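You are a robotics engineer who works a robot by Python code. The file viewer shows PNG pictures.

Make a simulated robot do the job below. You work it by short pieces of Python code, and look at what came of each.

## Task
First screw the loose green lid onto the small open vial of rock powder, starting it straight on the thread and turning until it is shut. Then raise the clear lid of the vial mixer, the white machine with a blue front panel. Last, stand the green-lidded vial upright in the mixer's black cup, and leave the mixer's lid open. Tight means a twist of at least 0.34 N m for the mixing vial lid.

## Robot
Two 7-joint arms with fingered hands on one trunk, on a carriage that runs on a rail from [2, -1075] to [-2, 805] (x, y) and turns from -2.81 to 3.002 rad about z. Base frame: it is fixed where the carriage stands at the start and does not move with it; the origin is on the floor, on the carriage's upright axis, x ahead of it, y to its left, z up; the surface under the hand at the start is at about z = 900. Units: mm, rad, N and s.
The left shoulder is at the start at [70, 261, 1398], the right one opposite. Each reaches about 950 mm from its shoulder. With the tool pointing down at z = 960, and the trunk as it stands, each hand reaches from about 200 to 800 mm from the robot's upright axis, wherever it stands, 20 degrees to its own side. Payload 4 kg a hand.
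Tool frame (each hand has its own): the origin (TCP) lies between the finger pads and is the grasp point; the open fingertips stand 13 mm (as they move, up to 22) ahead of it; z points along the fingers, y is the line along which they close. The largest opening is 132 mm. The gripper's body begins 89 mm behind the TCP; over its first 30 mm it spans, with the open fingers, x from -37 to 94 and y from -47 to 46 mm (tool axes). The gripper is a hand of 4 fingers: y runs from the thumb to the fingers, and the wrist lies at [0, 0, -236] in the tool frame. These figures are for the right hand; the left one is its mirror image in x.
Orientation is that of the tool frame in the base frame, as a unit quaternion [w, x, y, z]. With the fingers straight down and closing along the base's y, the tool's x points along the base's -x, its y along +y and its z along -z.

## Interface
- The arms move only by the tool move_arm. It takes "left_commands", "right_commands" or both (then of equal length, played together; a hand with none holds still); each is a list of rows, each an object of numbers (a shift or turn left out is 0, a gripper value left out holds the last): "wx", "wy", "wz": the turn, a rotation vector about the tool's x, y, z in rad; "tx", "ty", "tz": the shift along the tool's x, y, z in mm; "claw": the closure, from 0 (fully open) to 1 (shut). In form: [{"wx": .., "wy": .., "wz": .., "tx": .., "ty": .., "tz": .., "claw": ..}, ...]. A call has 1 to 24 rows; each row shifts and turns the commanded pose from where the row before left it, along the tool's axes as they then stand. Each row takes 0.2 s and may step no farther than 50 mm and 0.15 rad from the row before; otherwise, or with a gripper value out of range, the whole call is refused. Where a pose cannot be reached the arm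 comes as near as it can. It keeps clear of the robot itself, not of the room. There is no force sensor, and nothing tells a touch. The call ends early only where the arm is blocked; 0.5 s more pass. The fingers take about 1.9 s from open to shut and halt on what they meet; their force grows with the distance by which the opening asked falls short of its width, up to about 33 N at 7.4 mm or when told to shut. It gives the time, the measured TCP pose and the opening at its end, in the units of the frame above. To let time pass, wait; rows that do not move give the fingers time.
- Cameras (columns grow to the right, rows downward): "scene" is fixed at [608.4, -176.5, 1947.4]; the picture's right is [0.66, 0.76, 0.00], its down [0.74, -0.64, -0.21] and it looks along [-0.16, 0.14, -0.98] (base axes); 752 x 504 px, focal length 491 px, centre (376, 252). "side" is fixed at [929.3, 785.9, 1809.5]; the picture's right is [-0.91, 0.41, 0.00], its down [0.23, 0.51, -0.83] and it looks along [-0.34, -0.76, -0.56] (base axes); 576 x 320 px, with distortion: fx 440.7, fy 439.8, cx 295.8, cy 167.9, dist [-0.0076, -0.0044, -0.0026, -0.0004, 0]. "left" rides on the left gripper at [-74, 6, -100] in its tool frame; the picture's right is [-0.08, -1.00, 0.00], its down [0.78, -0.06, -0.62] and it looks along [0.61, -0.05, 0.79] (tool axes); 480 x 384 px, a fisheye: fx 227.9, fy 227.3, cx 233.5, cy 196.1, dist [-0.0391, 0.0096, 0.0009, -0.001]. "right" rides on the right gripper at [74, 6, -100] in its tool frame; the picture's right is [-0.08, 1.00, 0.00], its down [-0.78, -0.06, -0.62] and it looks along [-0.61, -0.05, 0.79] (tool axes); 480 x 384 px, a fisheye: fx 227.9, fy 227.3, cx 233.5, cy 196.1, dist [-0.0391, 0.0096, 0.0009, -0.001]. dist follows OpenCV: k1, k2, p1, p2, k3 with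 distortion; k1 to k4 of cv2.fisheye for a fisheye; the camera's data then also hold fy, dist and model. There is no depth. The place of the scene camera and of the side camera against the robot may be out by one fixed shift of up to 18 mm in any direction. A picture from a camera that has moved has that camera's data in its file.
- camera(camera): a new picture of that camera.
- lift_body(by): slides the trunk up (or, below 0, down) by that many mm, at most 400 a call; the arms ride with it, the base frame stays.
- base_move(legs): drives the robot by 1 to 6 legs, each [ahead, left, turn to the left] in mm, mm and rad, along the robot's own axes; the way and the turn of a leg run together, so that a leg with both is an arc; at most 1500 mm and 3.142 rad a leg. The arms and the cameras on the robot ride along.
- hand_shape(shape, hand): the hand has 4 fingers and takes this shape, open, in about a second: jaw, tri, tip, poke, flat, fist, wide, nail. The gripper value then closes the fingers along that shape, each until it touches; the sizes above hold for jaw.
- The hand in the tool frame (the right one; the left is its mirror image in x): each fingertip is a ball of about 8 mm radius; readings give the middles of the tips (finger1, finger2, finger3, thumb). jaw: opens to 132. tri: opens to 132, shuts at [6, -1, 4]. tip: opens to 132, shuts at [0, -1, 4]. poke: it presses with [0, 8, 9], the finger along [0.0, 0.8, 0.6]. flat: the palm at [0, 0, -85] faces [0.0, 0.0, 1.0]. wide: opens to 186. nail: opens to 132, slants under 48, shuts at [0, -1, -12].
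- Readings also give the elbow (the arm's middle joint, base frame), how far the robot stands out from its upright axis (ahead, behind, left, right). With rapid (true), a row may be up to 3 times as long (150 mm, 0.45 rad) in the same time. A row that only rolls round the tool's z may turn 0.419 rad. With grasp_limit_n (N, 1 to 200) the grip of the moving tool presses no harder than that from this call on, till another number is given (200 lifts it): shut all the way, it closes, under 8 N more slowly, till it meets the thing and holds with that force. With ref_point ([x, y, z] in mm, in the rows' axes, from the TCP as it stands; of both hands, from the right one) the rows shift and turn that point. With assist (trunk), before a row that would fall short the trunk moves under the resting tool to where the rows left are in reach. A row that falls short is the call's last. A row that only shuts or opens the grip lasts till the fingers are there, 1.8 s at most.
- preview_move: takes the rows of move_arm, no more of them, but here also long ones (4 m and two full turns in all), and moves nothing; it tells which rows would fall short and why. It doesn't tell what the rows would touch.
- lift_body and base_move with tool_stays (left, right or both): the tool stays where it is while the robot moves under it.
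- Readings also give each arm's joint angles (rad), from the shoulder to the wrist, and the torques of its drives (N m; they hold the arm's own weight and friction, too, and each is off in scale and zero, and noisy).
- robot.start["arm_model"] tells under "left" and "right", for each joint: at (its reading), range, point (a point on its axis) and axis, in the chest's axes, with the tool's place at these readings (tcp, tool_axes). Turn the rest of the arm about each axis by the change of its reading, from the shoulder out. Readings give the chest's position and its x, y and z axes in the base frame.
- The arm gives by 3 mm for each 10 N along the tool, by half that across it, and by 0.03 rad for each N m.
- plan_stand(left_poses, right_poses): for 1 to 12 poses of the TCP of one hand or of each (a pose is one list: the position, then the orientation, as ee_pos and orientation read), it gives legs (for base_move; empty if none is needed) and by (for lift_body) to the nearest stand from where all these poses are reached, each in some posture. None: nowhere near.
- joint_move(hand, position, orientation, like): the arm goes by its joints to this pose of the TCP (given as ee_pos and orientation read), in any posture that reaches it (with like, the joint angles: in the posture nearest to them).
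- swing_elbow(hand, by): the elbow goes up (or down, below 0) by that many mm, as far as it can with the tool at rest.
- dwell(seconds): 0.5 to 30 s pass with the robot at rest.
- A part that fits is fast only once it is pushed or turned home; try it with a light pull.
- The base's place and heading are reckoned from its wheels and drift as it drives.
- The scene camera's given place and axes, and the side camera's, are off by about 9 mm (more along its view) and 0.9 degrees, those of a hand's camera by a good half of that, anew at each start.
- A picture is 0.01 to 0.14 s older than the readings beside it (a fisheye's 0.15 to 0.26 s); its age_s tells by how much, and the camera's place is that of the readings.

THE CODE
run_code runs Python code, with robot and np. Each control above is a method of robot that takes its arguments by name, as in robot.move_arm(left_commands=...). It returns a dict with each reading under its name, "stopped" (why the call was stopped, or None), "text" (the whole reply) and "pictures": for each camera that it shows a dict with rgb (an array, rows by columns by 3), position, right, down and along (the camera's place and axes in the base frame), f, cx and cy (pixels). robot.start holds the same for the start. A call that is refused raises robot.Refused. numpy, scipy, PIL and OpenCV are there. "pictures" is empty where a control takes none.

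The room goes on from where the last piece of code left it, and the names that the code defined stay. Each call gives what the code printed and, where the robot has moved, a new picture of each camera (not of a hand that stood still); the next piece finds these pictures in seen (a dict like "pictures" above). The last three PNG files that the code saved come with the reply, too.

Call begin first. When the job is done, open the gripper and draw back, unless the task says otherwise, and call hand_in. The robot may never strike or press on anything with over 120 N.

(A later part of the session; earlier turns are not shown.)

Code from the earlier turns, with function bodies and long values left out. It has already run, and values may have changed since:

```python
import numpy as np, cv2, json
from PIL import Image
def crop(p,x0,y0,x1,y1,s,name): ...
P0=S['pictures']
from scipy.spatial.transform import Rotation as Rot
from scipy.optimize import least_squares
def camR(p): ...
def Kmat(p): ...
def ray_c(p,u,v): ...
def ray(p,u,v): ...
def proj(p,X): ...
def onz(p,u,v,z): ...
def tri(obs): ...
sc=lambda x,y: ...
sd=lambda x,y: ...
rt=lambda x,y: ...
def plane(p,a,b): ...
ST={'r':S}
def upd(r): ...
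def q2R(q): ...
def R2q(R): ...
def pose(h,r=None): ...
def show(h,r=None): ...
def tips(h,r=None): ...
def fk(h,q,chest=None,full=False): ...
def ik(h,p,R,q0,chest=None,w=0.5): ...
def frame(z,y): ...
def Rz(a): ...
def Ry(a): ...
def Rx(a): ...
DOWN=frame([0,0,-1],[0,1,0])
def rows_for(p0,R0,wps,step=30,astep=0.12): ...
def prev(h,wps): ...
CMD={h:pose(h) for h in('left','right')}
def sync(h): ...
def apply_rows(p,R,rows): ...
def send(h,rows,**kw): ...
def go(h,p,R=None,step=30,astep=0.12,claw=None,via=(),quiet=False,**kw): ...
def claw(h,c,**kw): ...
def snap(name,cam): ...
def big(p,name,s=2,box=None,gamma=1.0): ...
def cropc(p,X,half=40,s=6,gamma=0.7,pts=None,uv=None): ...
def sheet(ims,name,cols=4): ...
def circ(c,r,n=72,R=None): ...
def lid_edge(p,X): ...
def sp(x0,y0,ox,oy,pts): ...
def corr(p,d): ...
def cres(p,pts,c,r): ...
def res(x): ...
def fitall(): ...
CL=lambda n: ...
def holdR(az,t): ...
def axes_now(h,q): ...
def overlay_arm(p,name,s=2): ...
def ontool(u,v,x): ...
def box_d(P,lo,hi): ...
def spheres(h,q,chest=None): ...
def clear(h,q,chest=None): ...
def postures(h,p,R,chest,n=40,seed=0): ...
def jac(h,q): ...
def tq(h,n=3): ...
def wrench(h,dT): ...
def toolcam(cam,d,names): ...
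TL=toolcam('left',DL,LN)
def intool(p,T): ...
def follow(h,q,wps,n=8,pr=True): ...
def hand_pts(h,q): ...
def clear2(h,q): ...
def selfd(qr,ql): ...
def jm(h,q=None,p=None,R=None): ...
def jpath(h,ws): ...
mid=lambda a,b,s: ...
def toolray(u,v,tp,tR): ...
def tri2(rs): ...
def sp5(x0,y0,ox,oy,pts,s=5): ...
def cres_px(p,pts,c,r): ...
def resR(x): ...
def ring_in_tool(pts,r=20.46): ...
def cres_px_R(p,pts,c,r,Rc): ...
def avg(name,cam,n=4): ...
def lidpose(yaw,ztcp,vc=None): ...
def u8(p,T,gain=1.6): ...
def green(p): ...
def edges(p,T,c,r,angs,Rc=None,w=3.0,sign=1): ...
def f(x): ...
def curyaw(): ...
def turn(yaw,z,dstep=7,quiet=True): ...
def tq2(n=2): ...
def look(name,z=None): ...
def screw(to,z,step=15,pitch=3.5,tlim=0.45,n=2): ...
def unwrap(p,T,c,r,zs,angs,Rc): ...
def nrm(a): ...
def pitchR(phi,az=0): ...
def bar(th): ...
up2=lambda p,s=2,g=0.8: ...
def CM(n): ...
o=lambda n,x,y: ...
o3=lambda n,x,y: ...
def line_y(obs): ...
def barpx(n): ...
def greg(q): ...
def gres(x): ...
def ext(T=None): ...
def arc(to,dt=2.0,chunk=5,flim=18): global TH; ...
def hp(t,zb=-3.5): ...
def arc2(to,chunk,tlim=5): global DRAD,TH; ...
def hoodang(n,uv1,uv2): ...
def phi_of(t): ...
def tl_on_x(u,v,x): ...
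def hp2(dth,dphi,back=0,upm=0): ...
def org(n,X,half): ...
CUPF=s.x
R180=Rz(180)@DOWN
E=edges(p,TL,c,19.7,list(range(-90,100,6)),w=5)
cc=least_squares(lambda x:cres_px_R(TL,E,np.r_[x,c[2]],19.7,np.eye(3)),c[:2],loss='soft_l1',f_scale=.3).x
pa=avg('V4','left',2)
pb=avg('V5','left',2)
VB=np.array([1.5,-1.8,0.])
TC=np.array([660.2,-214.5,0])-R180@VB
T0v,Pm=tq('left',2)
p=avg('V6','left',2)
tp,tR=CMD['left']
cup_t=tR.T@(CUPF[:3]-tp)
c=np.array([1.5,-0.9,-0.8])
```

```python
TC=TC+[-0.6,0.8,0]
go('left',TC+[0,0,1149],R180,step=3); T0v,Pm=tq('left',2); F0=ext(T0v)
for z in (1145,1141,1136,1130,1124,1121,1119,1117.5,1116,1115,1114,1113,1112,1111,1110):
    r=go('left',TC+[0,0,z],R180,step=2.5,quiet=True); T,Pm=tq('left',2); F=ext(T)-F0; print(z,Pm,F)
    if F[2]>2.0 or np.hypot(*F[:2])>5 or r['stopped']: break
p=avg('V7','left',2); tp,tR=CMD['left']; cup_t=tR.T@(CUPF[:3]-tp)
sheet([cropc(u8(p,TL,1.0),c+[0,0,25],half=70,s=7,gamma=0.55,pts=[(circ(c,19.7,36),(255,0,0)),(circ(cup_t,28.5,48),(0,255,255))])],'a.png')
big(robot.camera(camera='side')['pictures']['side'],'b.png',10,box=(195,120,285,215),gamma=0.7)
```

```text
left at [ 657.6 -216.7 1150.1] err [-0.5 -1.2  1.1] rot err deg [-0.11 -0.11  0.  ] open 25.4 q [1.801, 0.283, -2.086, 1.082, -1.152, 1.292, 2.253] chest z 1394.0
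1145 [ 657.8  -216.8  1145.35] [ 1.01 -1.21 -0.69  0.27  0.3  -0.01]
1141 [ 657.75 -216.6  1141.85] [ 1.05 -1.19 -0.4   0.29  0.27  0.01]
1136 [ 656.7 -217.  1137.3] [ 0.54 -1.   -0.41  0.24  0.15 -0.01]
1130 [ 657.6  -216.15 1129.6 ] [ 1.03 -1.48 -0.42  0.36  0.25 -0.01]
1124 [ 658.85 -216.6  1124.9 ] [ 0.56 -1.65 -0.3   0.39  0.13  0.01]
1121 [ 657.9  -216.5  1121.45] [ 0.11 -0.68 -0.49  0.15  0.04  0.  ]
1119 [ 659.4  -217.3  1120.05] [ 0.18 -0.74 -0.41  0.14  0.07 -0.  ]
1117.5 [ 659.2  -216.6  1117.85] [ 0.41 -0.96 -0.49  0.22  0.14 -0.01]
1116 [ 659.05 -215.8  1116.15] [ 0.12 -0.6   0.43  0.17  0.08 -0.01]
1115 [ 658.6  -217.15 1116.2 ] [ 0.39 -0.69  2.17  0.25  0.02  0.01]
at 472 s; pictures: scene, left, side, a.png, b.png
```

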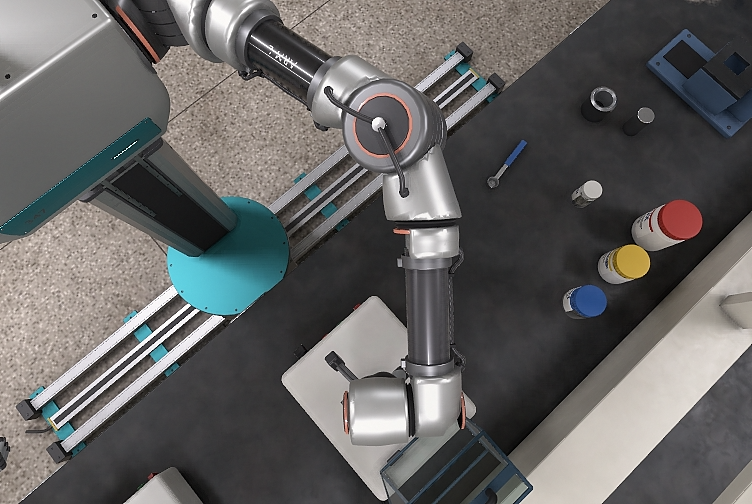

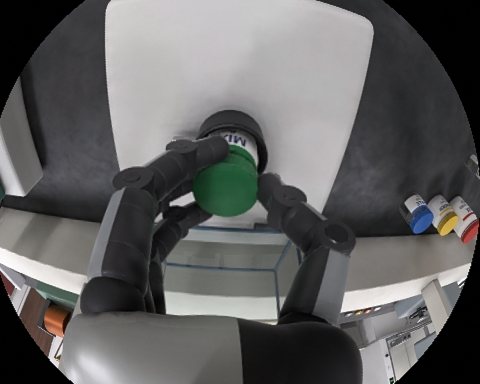

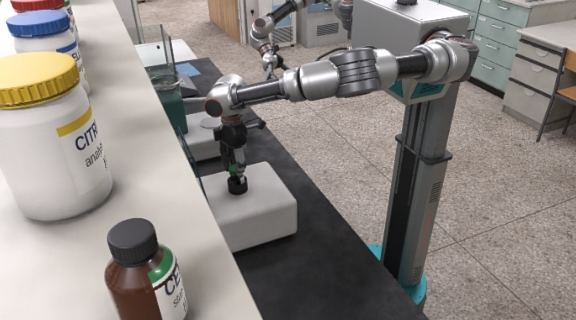

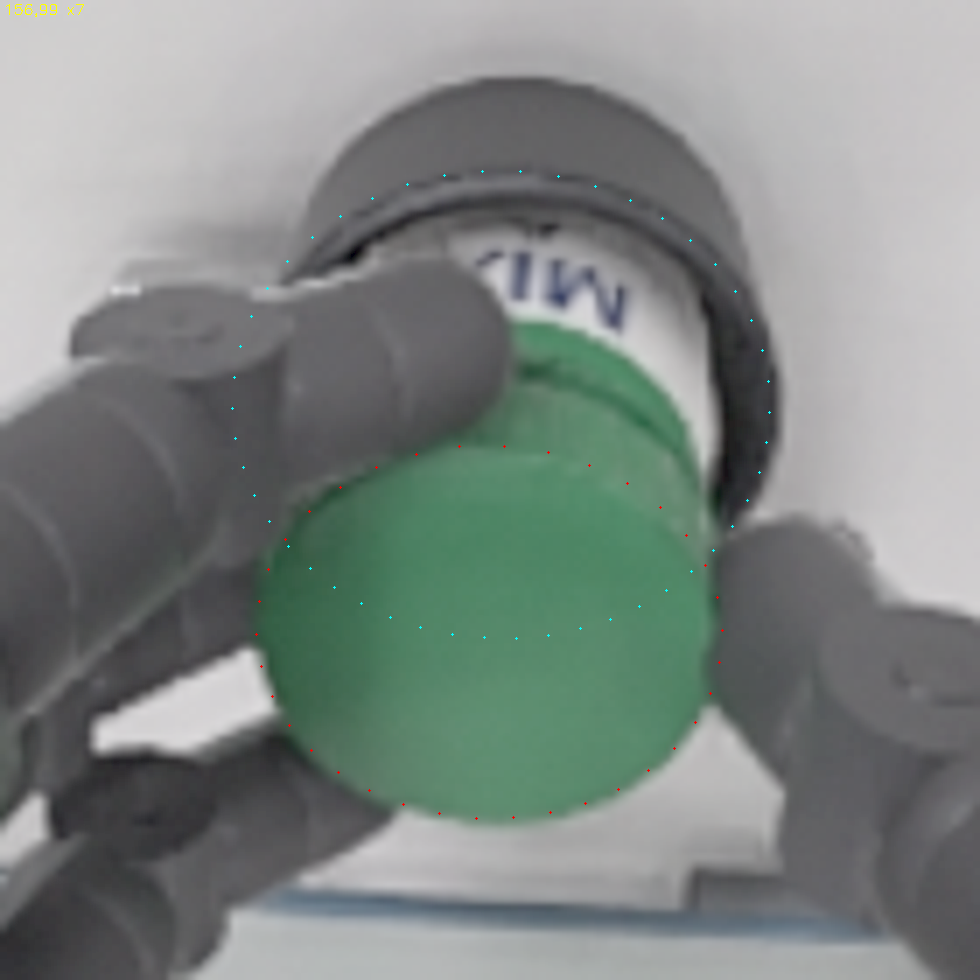

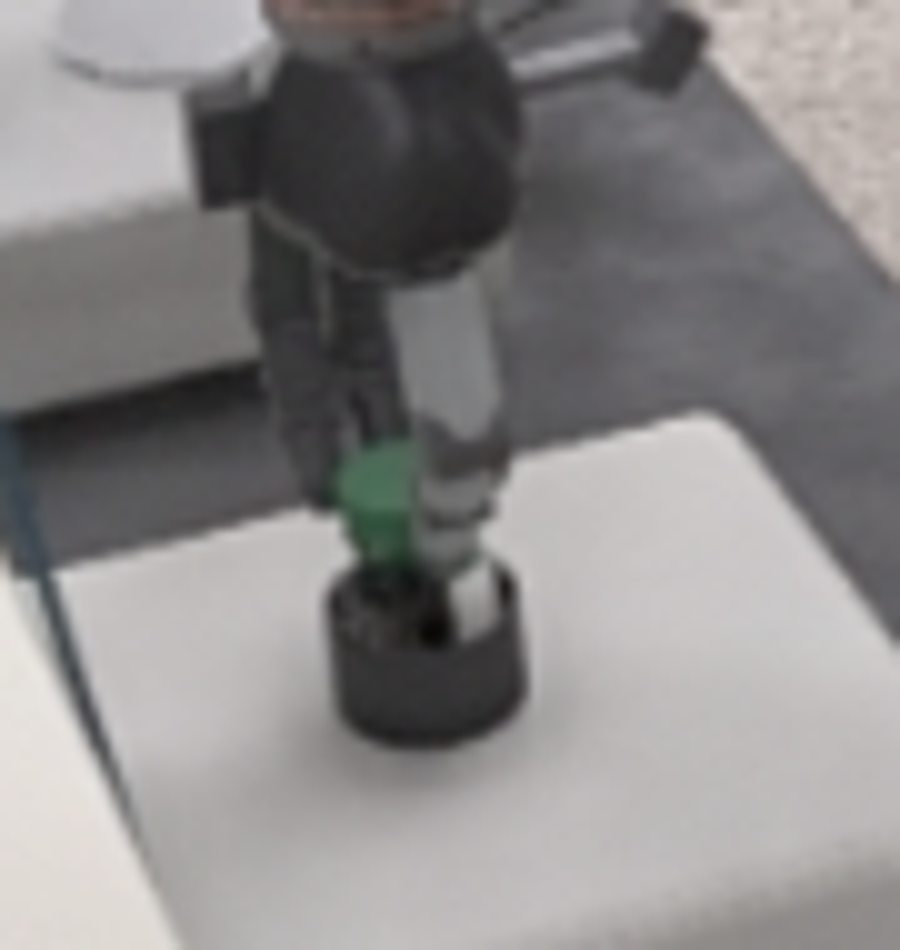

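```python
go('left',TC+[0,0,1115.7],R180,quiet=True)
claw('left',0.56,grasp_limit_n=7); robot.dwell(seconds=0.5)
go('left',TC+[0,0,1145],R180,step=5); go('left',[630,-214,1175],R180,step=15,claw=0.0); robot.dwell(seconds=0.5); snap('W1','left')
go('left',[640,-150,1180],Rz(90)@DOWN,via=[([610,-180,1185],Rz(135)@DOWN)]); robot.dwell(seconds=0.5); snap('W2','left')
WE={n:lid_edge(CM(n),[660,-214.5,1116]) for n in('W1','W2')}
s=least_squares(lambda x:np.concatenate([cres(CM(n),WE[n],x[:3],19.65) for n in WE]),[660,-214,1116],loss='soft_l1'); print('vial top',s.x,s.fun.std(),'cup',CUPF)
sheet([cropc(CM(n),[660,-214.5,1090],half=70,s=6,gamma=0.6,pts=[(circ(s.x,19.65,36),(255,0,0))]) for n in WE],'a.png')
```

```text
left opening 59.3 [[-22.9, 37.1, 4.9], [0.0, 36.8, 5.3], [23.8, 38.1, 5.4], [-0.2, -39.8, 2.5]]
left at [ 659.2 -218.  1145.6] err [ 1.1 -2.5  0.6] rot err deg [-0.11 -0.34  0.  ] open 59.0 q [1.792, 0.283, -2.08, 1.077, -1.159, 1.29, 2.253] chest z 1394.4
left at [ 628.9 -213.6 1176.8] err [-1.1  0.4  1.8] rot err deg [-0.11 -0.23  0.  ] open 130.6 q [1.869, 0.344, -2.07, 1.236, -1.166, 1.306, 2.339] chest z 1394.4
left at [ 639.3 -150.  1180. ] err [-0.7  0.   0. ] rot err deg [ 0.16 -0.    0.16] open 131.5 q [1.808, 0.482, -1.946, 1.232, -1.285, 1.398, 0.688] chest z 1395.6
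vial top [ 657.34 -212.07 1114.74] 4.073961783261397 cup [ 660.29 -214.3  1075.38   28.51]
at 481 s; pictures: scene, left, side, a.png
```

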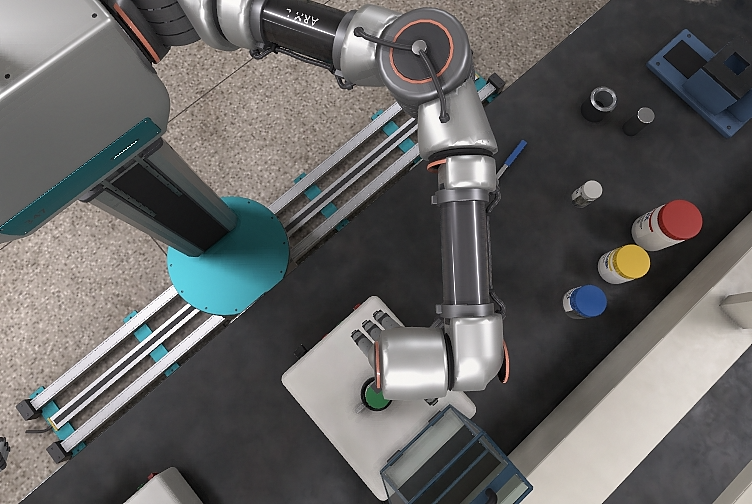

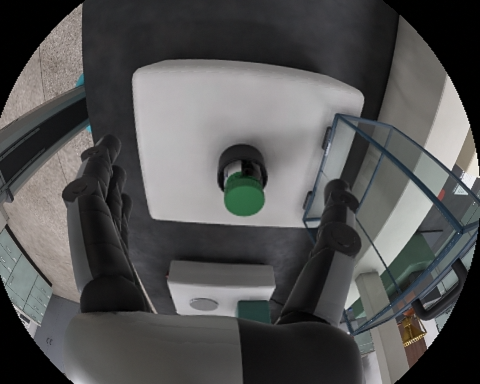

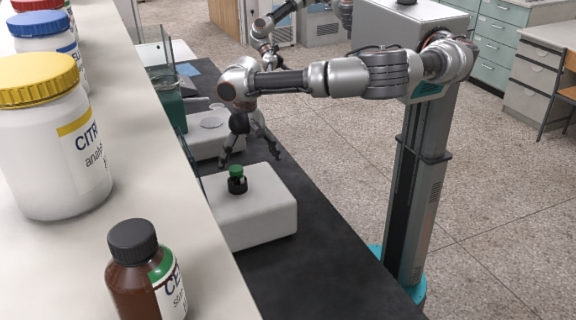

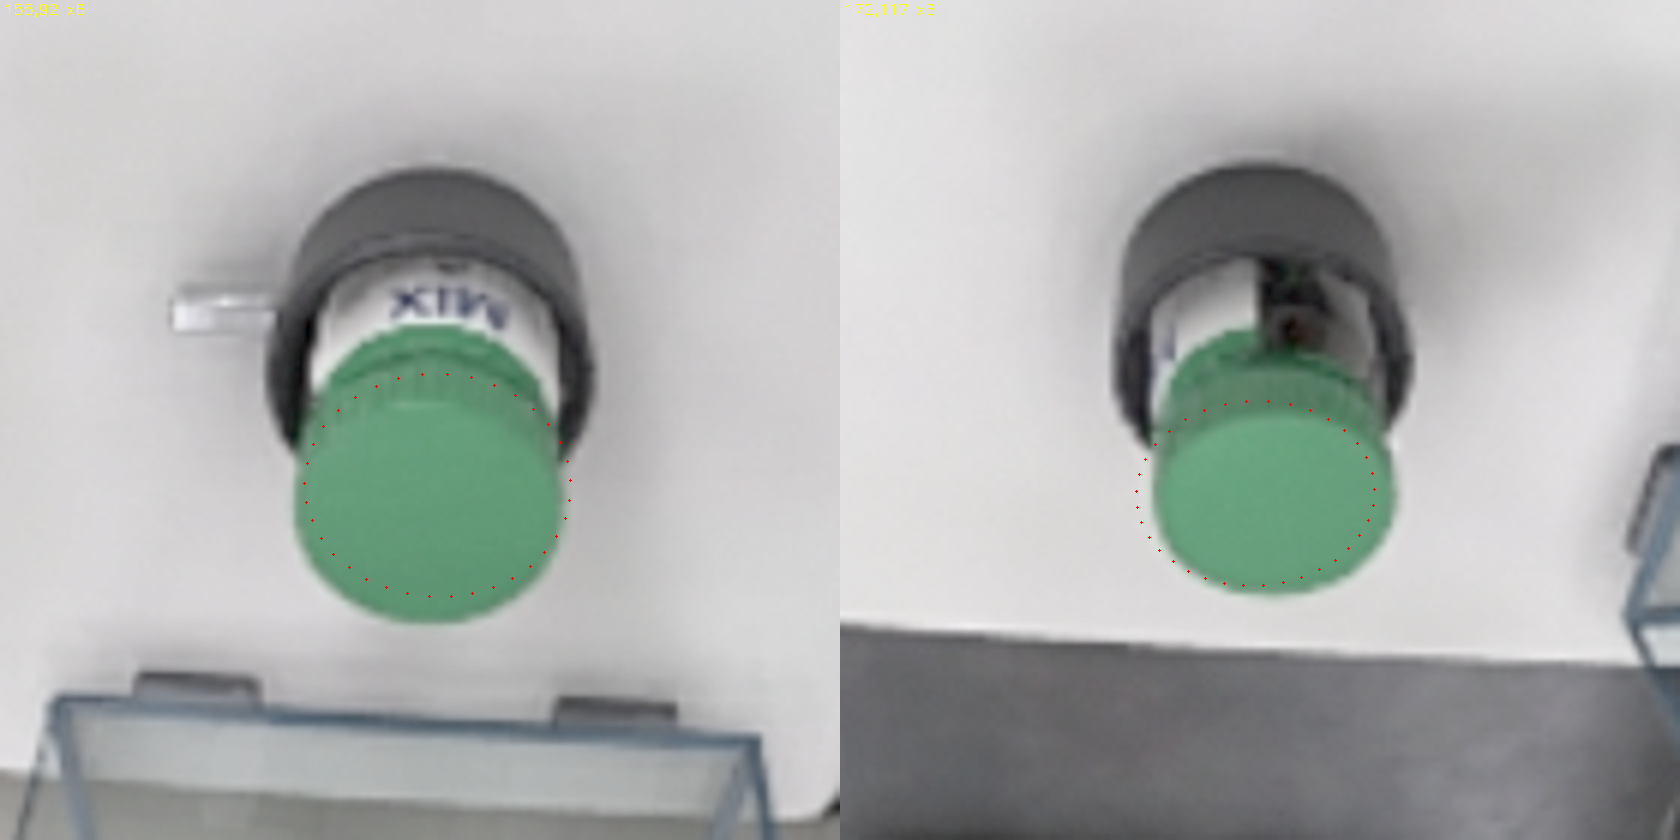

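```python
WE={}
for n,ox,pts in(('W1',0,[(293,510),(562,510),(428,626),(425,402)]),('W2',840,[(1153,500),(1396,495),(1275,596),(1275,413)])):
    x0,y0=org(n,[660,-214.5,1090],70); WE[n]=sp(x0,y0,ox,0,pts)
s=least_squares(lambda x:np.concatenate([cres(CM(n),WE[n],x[:3],19.8) for n in WE]),[660,-214,1116]); print('vial top',s.x,s.fun.std())
go('left',[450,130,1250],Rz(90)@DOWN,via=[([560,-80,1250],Rz(90)@DOWN)],grasp_limit_n=200)
claw('right',0.0,grasp_limit_n=200)
upd(robot.dwell(seconds=5))
a=robot.camera(camera='scene')['pictures']['scene']['rgb']; b=robot.camera(camera='side')['pictures']['side']
Image.fromarray(np.hstack([P0['scene']['rgb'][:,250:],a[:,250:]])).resize((2008,1008),Image.BICUBIC).save('a.png')
big(b,'b.png',6,box=(150,100,330,270),gamma=0.8)
```

```text
vial top [ 660.96 -212.94 1116.74] 0.3972173590638109
left at [ 447.9  126.8 1248. ] err [-2.1 -3.2 -2. ] rot err deg [ 0.08 -0.08  0.  ] open 131.5 q [2.121, 1.37, -1.967, 1.819, -1.435, 1.681, 0.436] chest z 1400.0
right opening 131.3 [[22.3, 73.9, 5.0], [-0.2, 73.8, 5.3], [-23.6, 74.0, 5.2], [-0.6, -75.8, 3.2]]
at 491 s; pictures: scene, right, left, side, b.png
```

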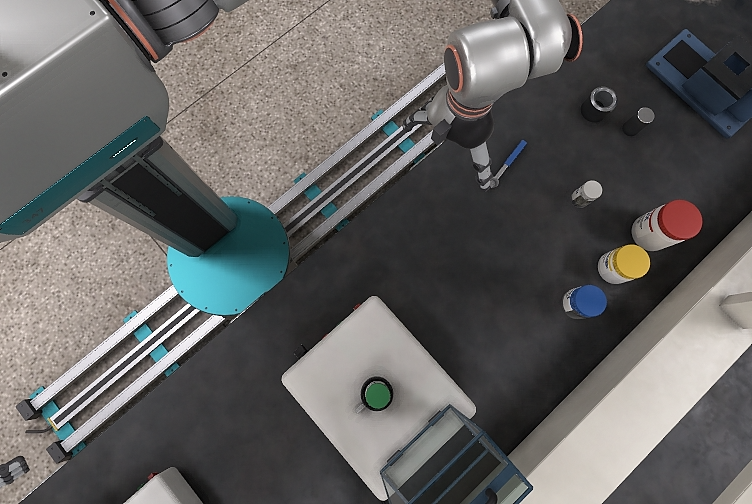

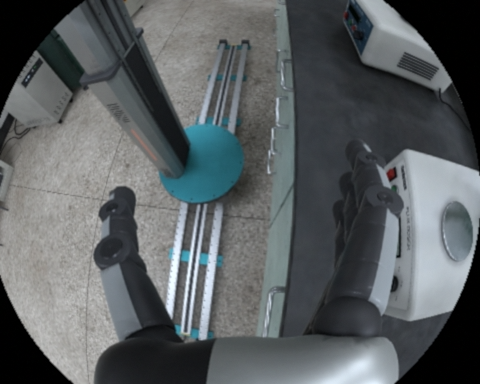

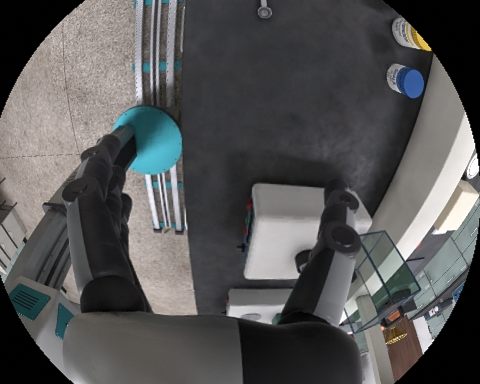

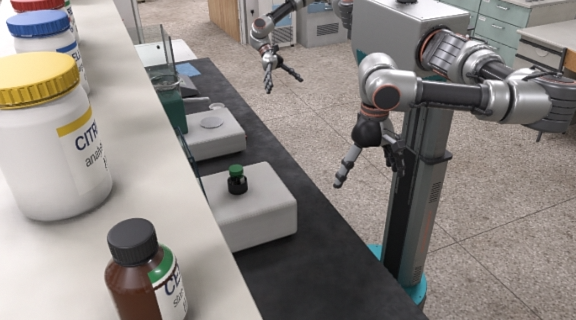

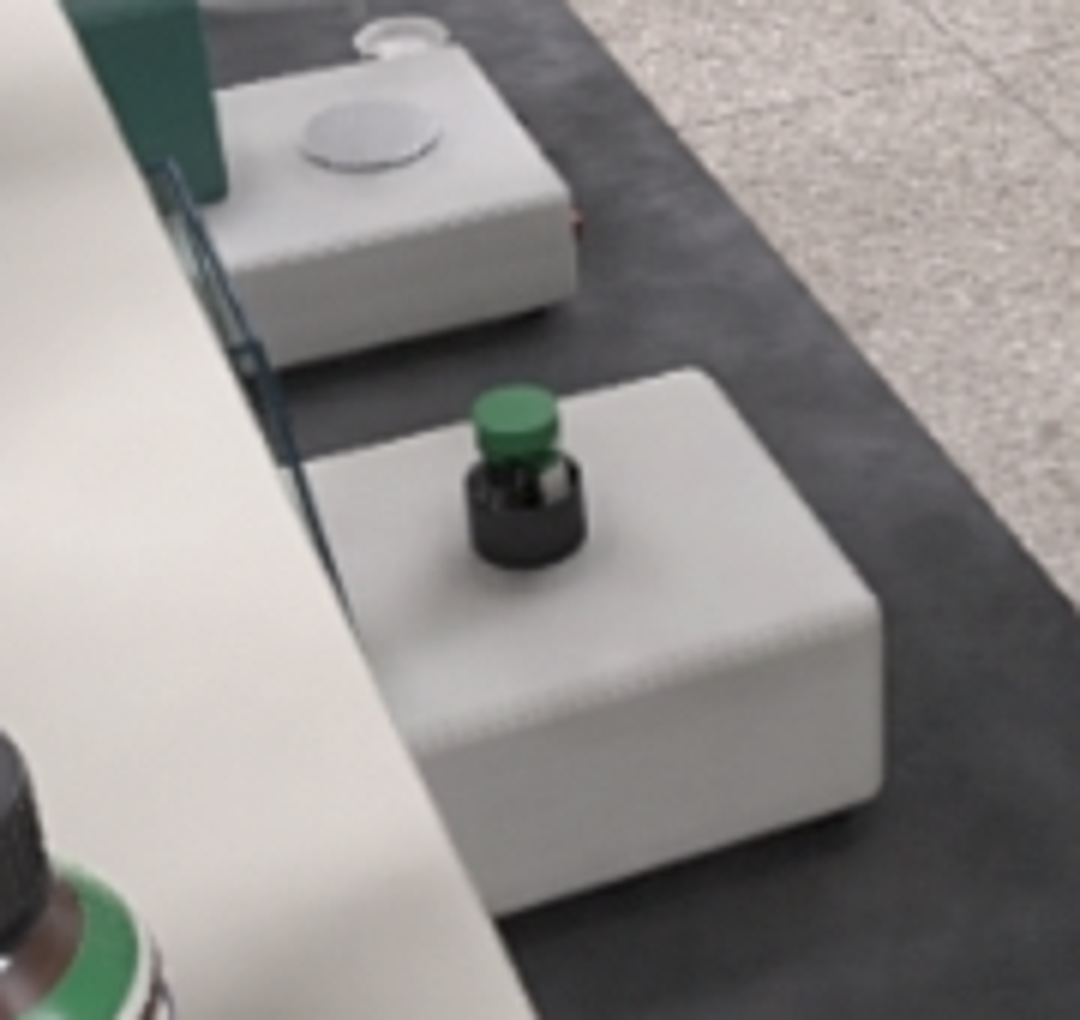

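Request:
hand_in()

```text
Handed in.
```

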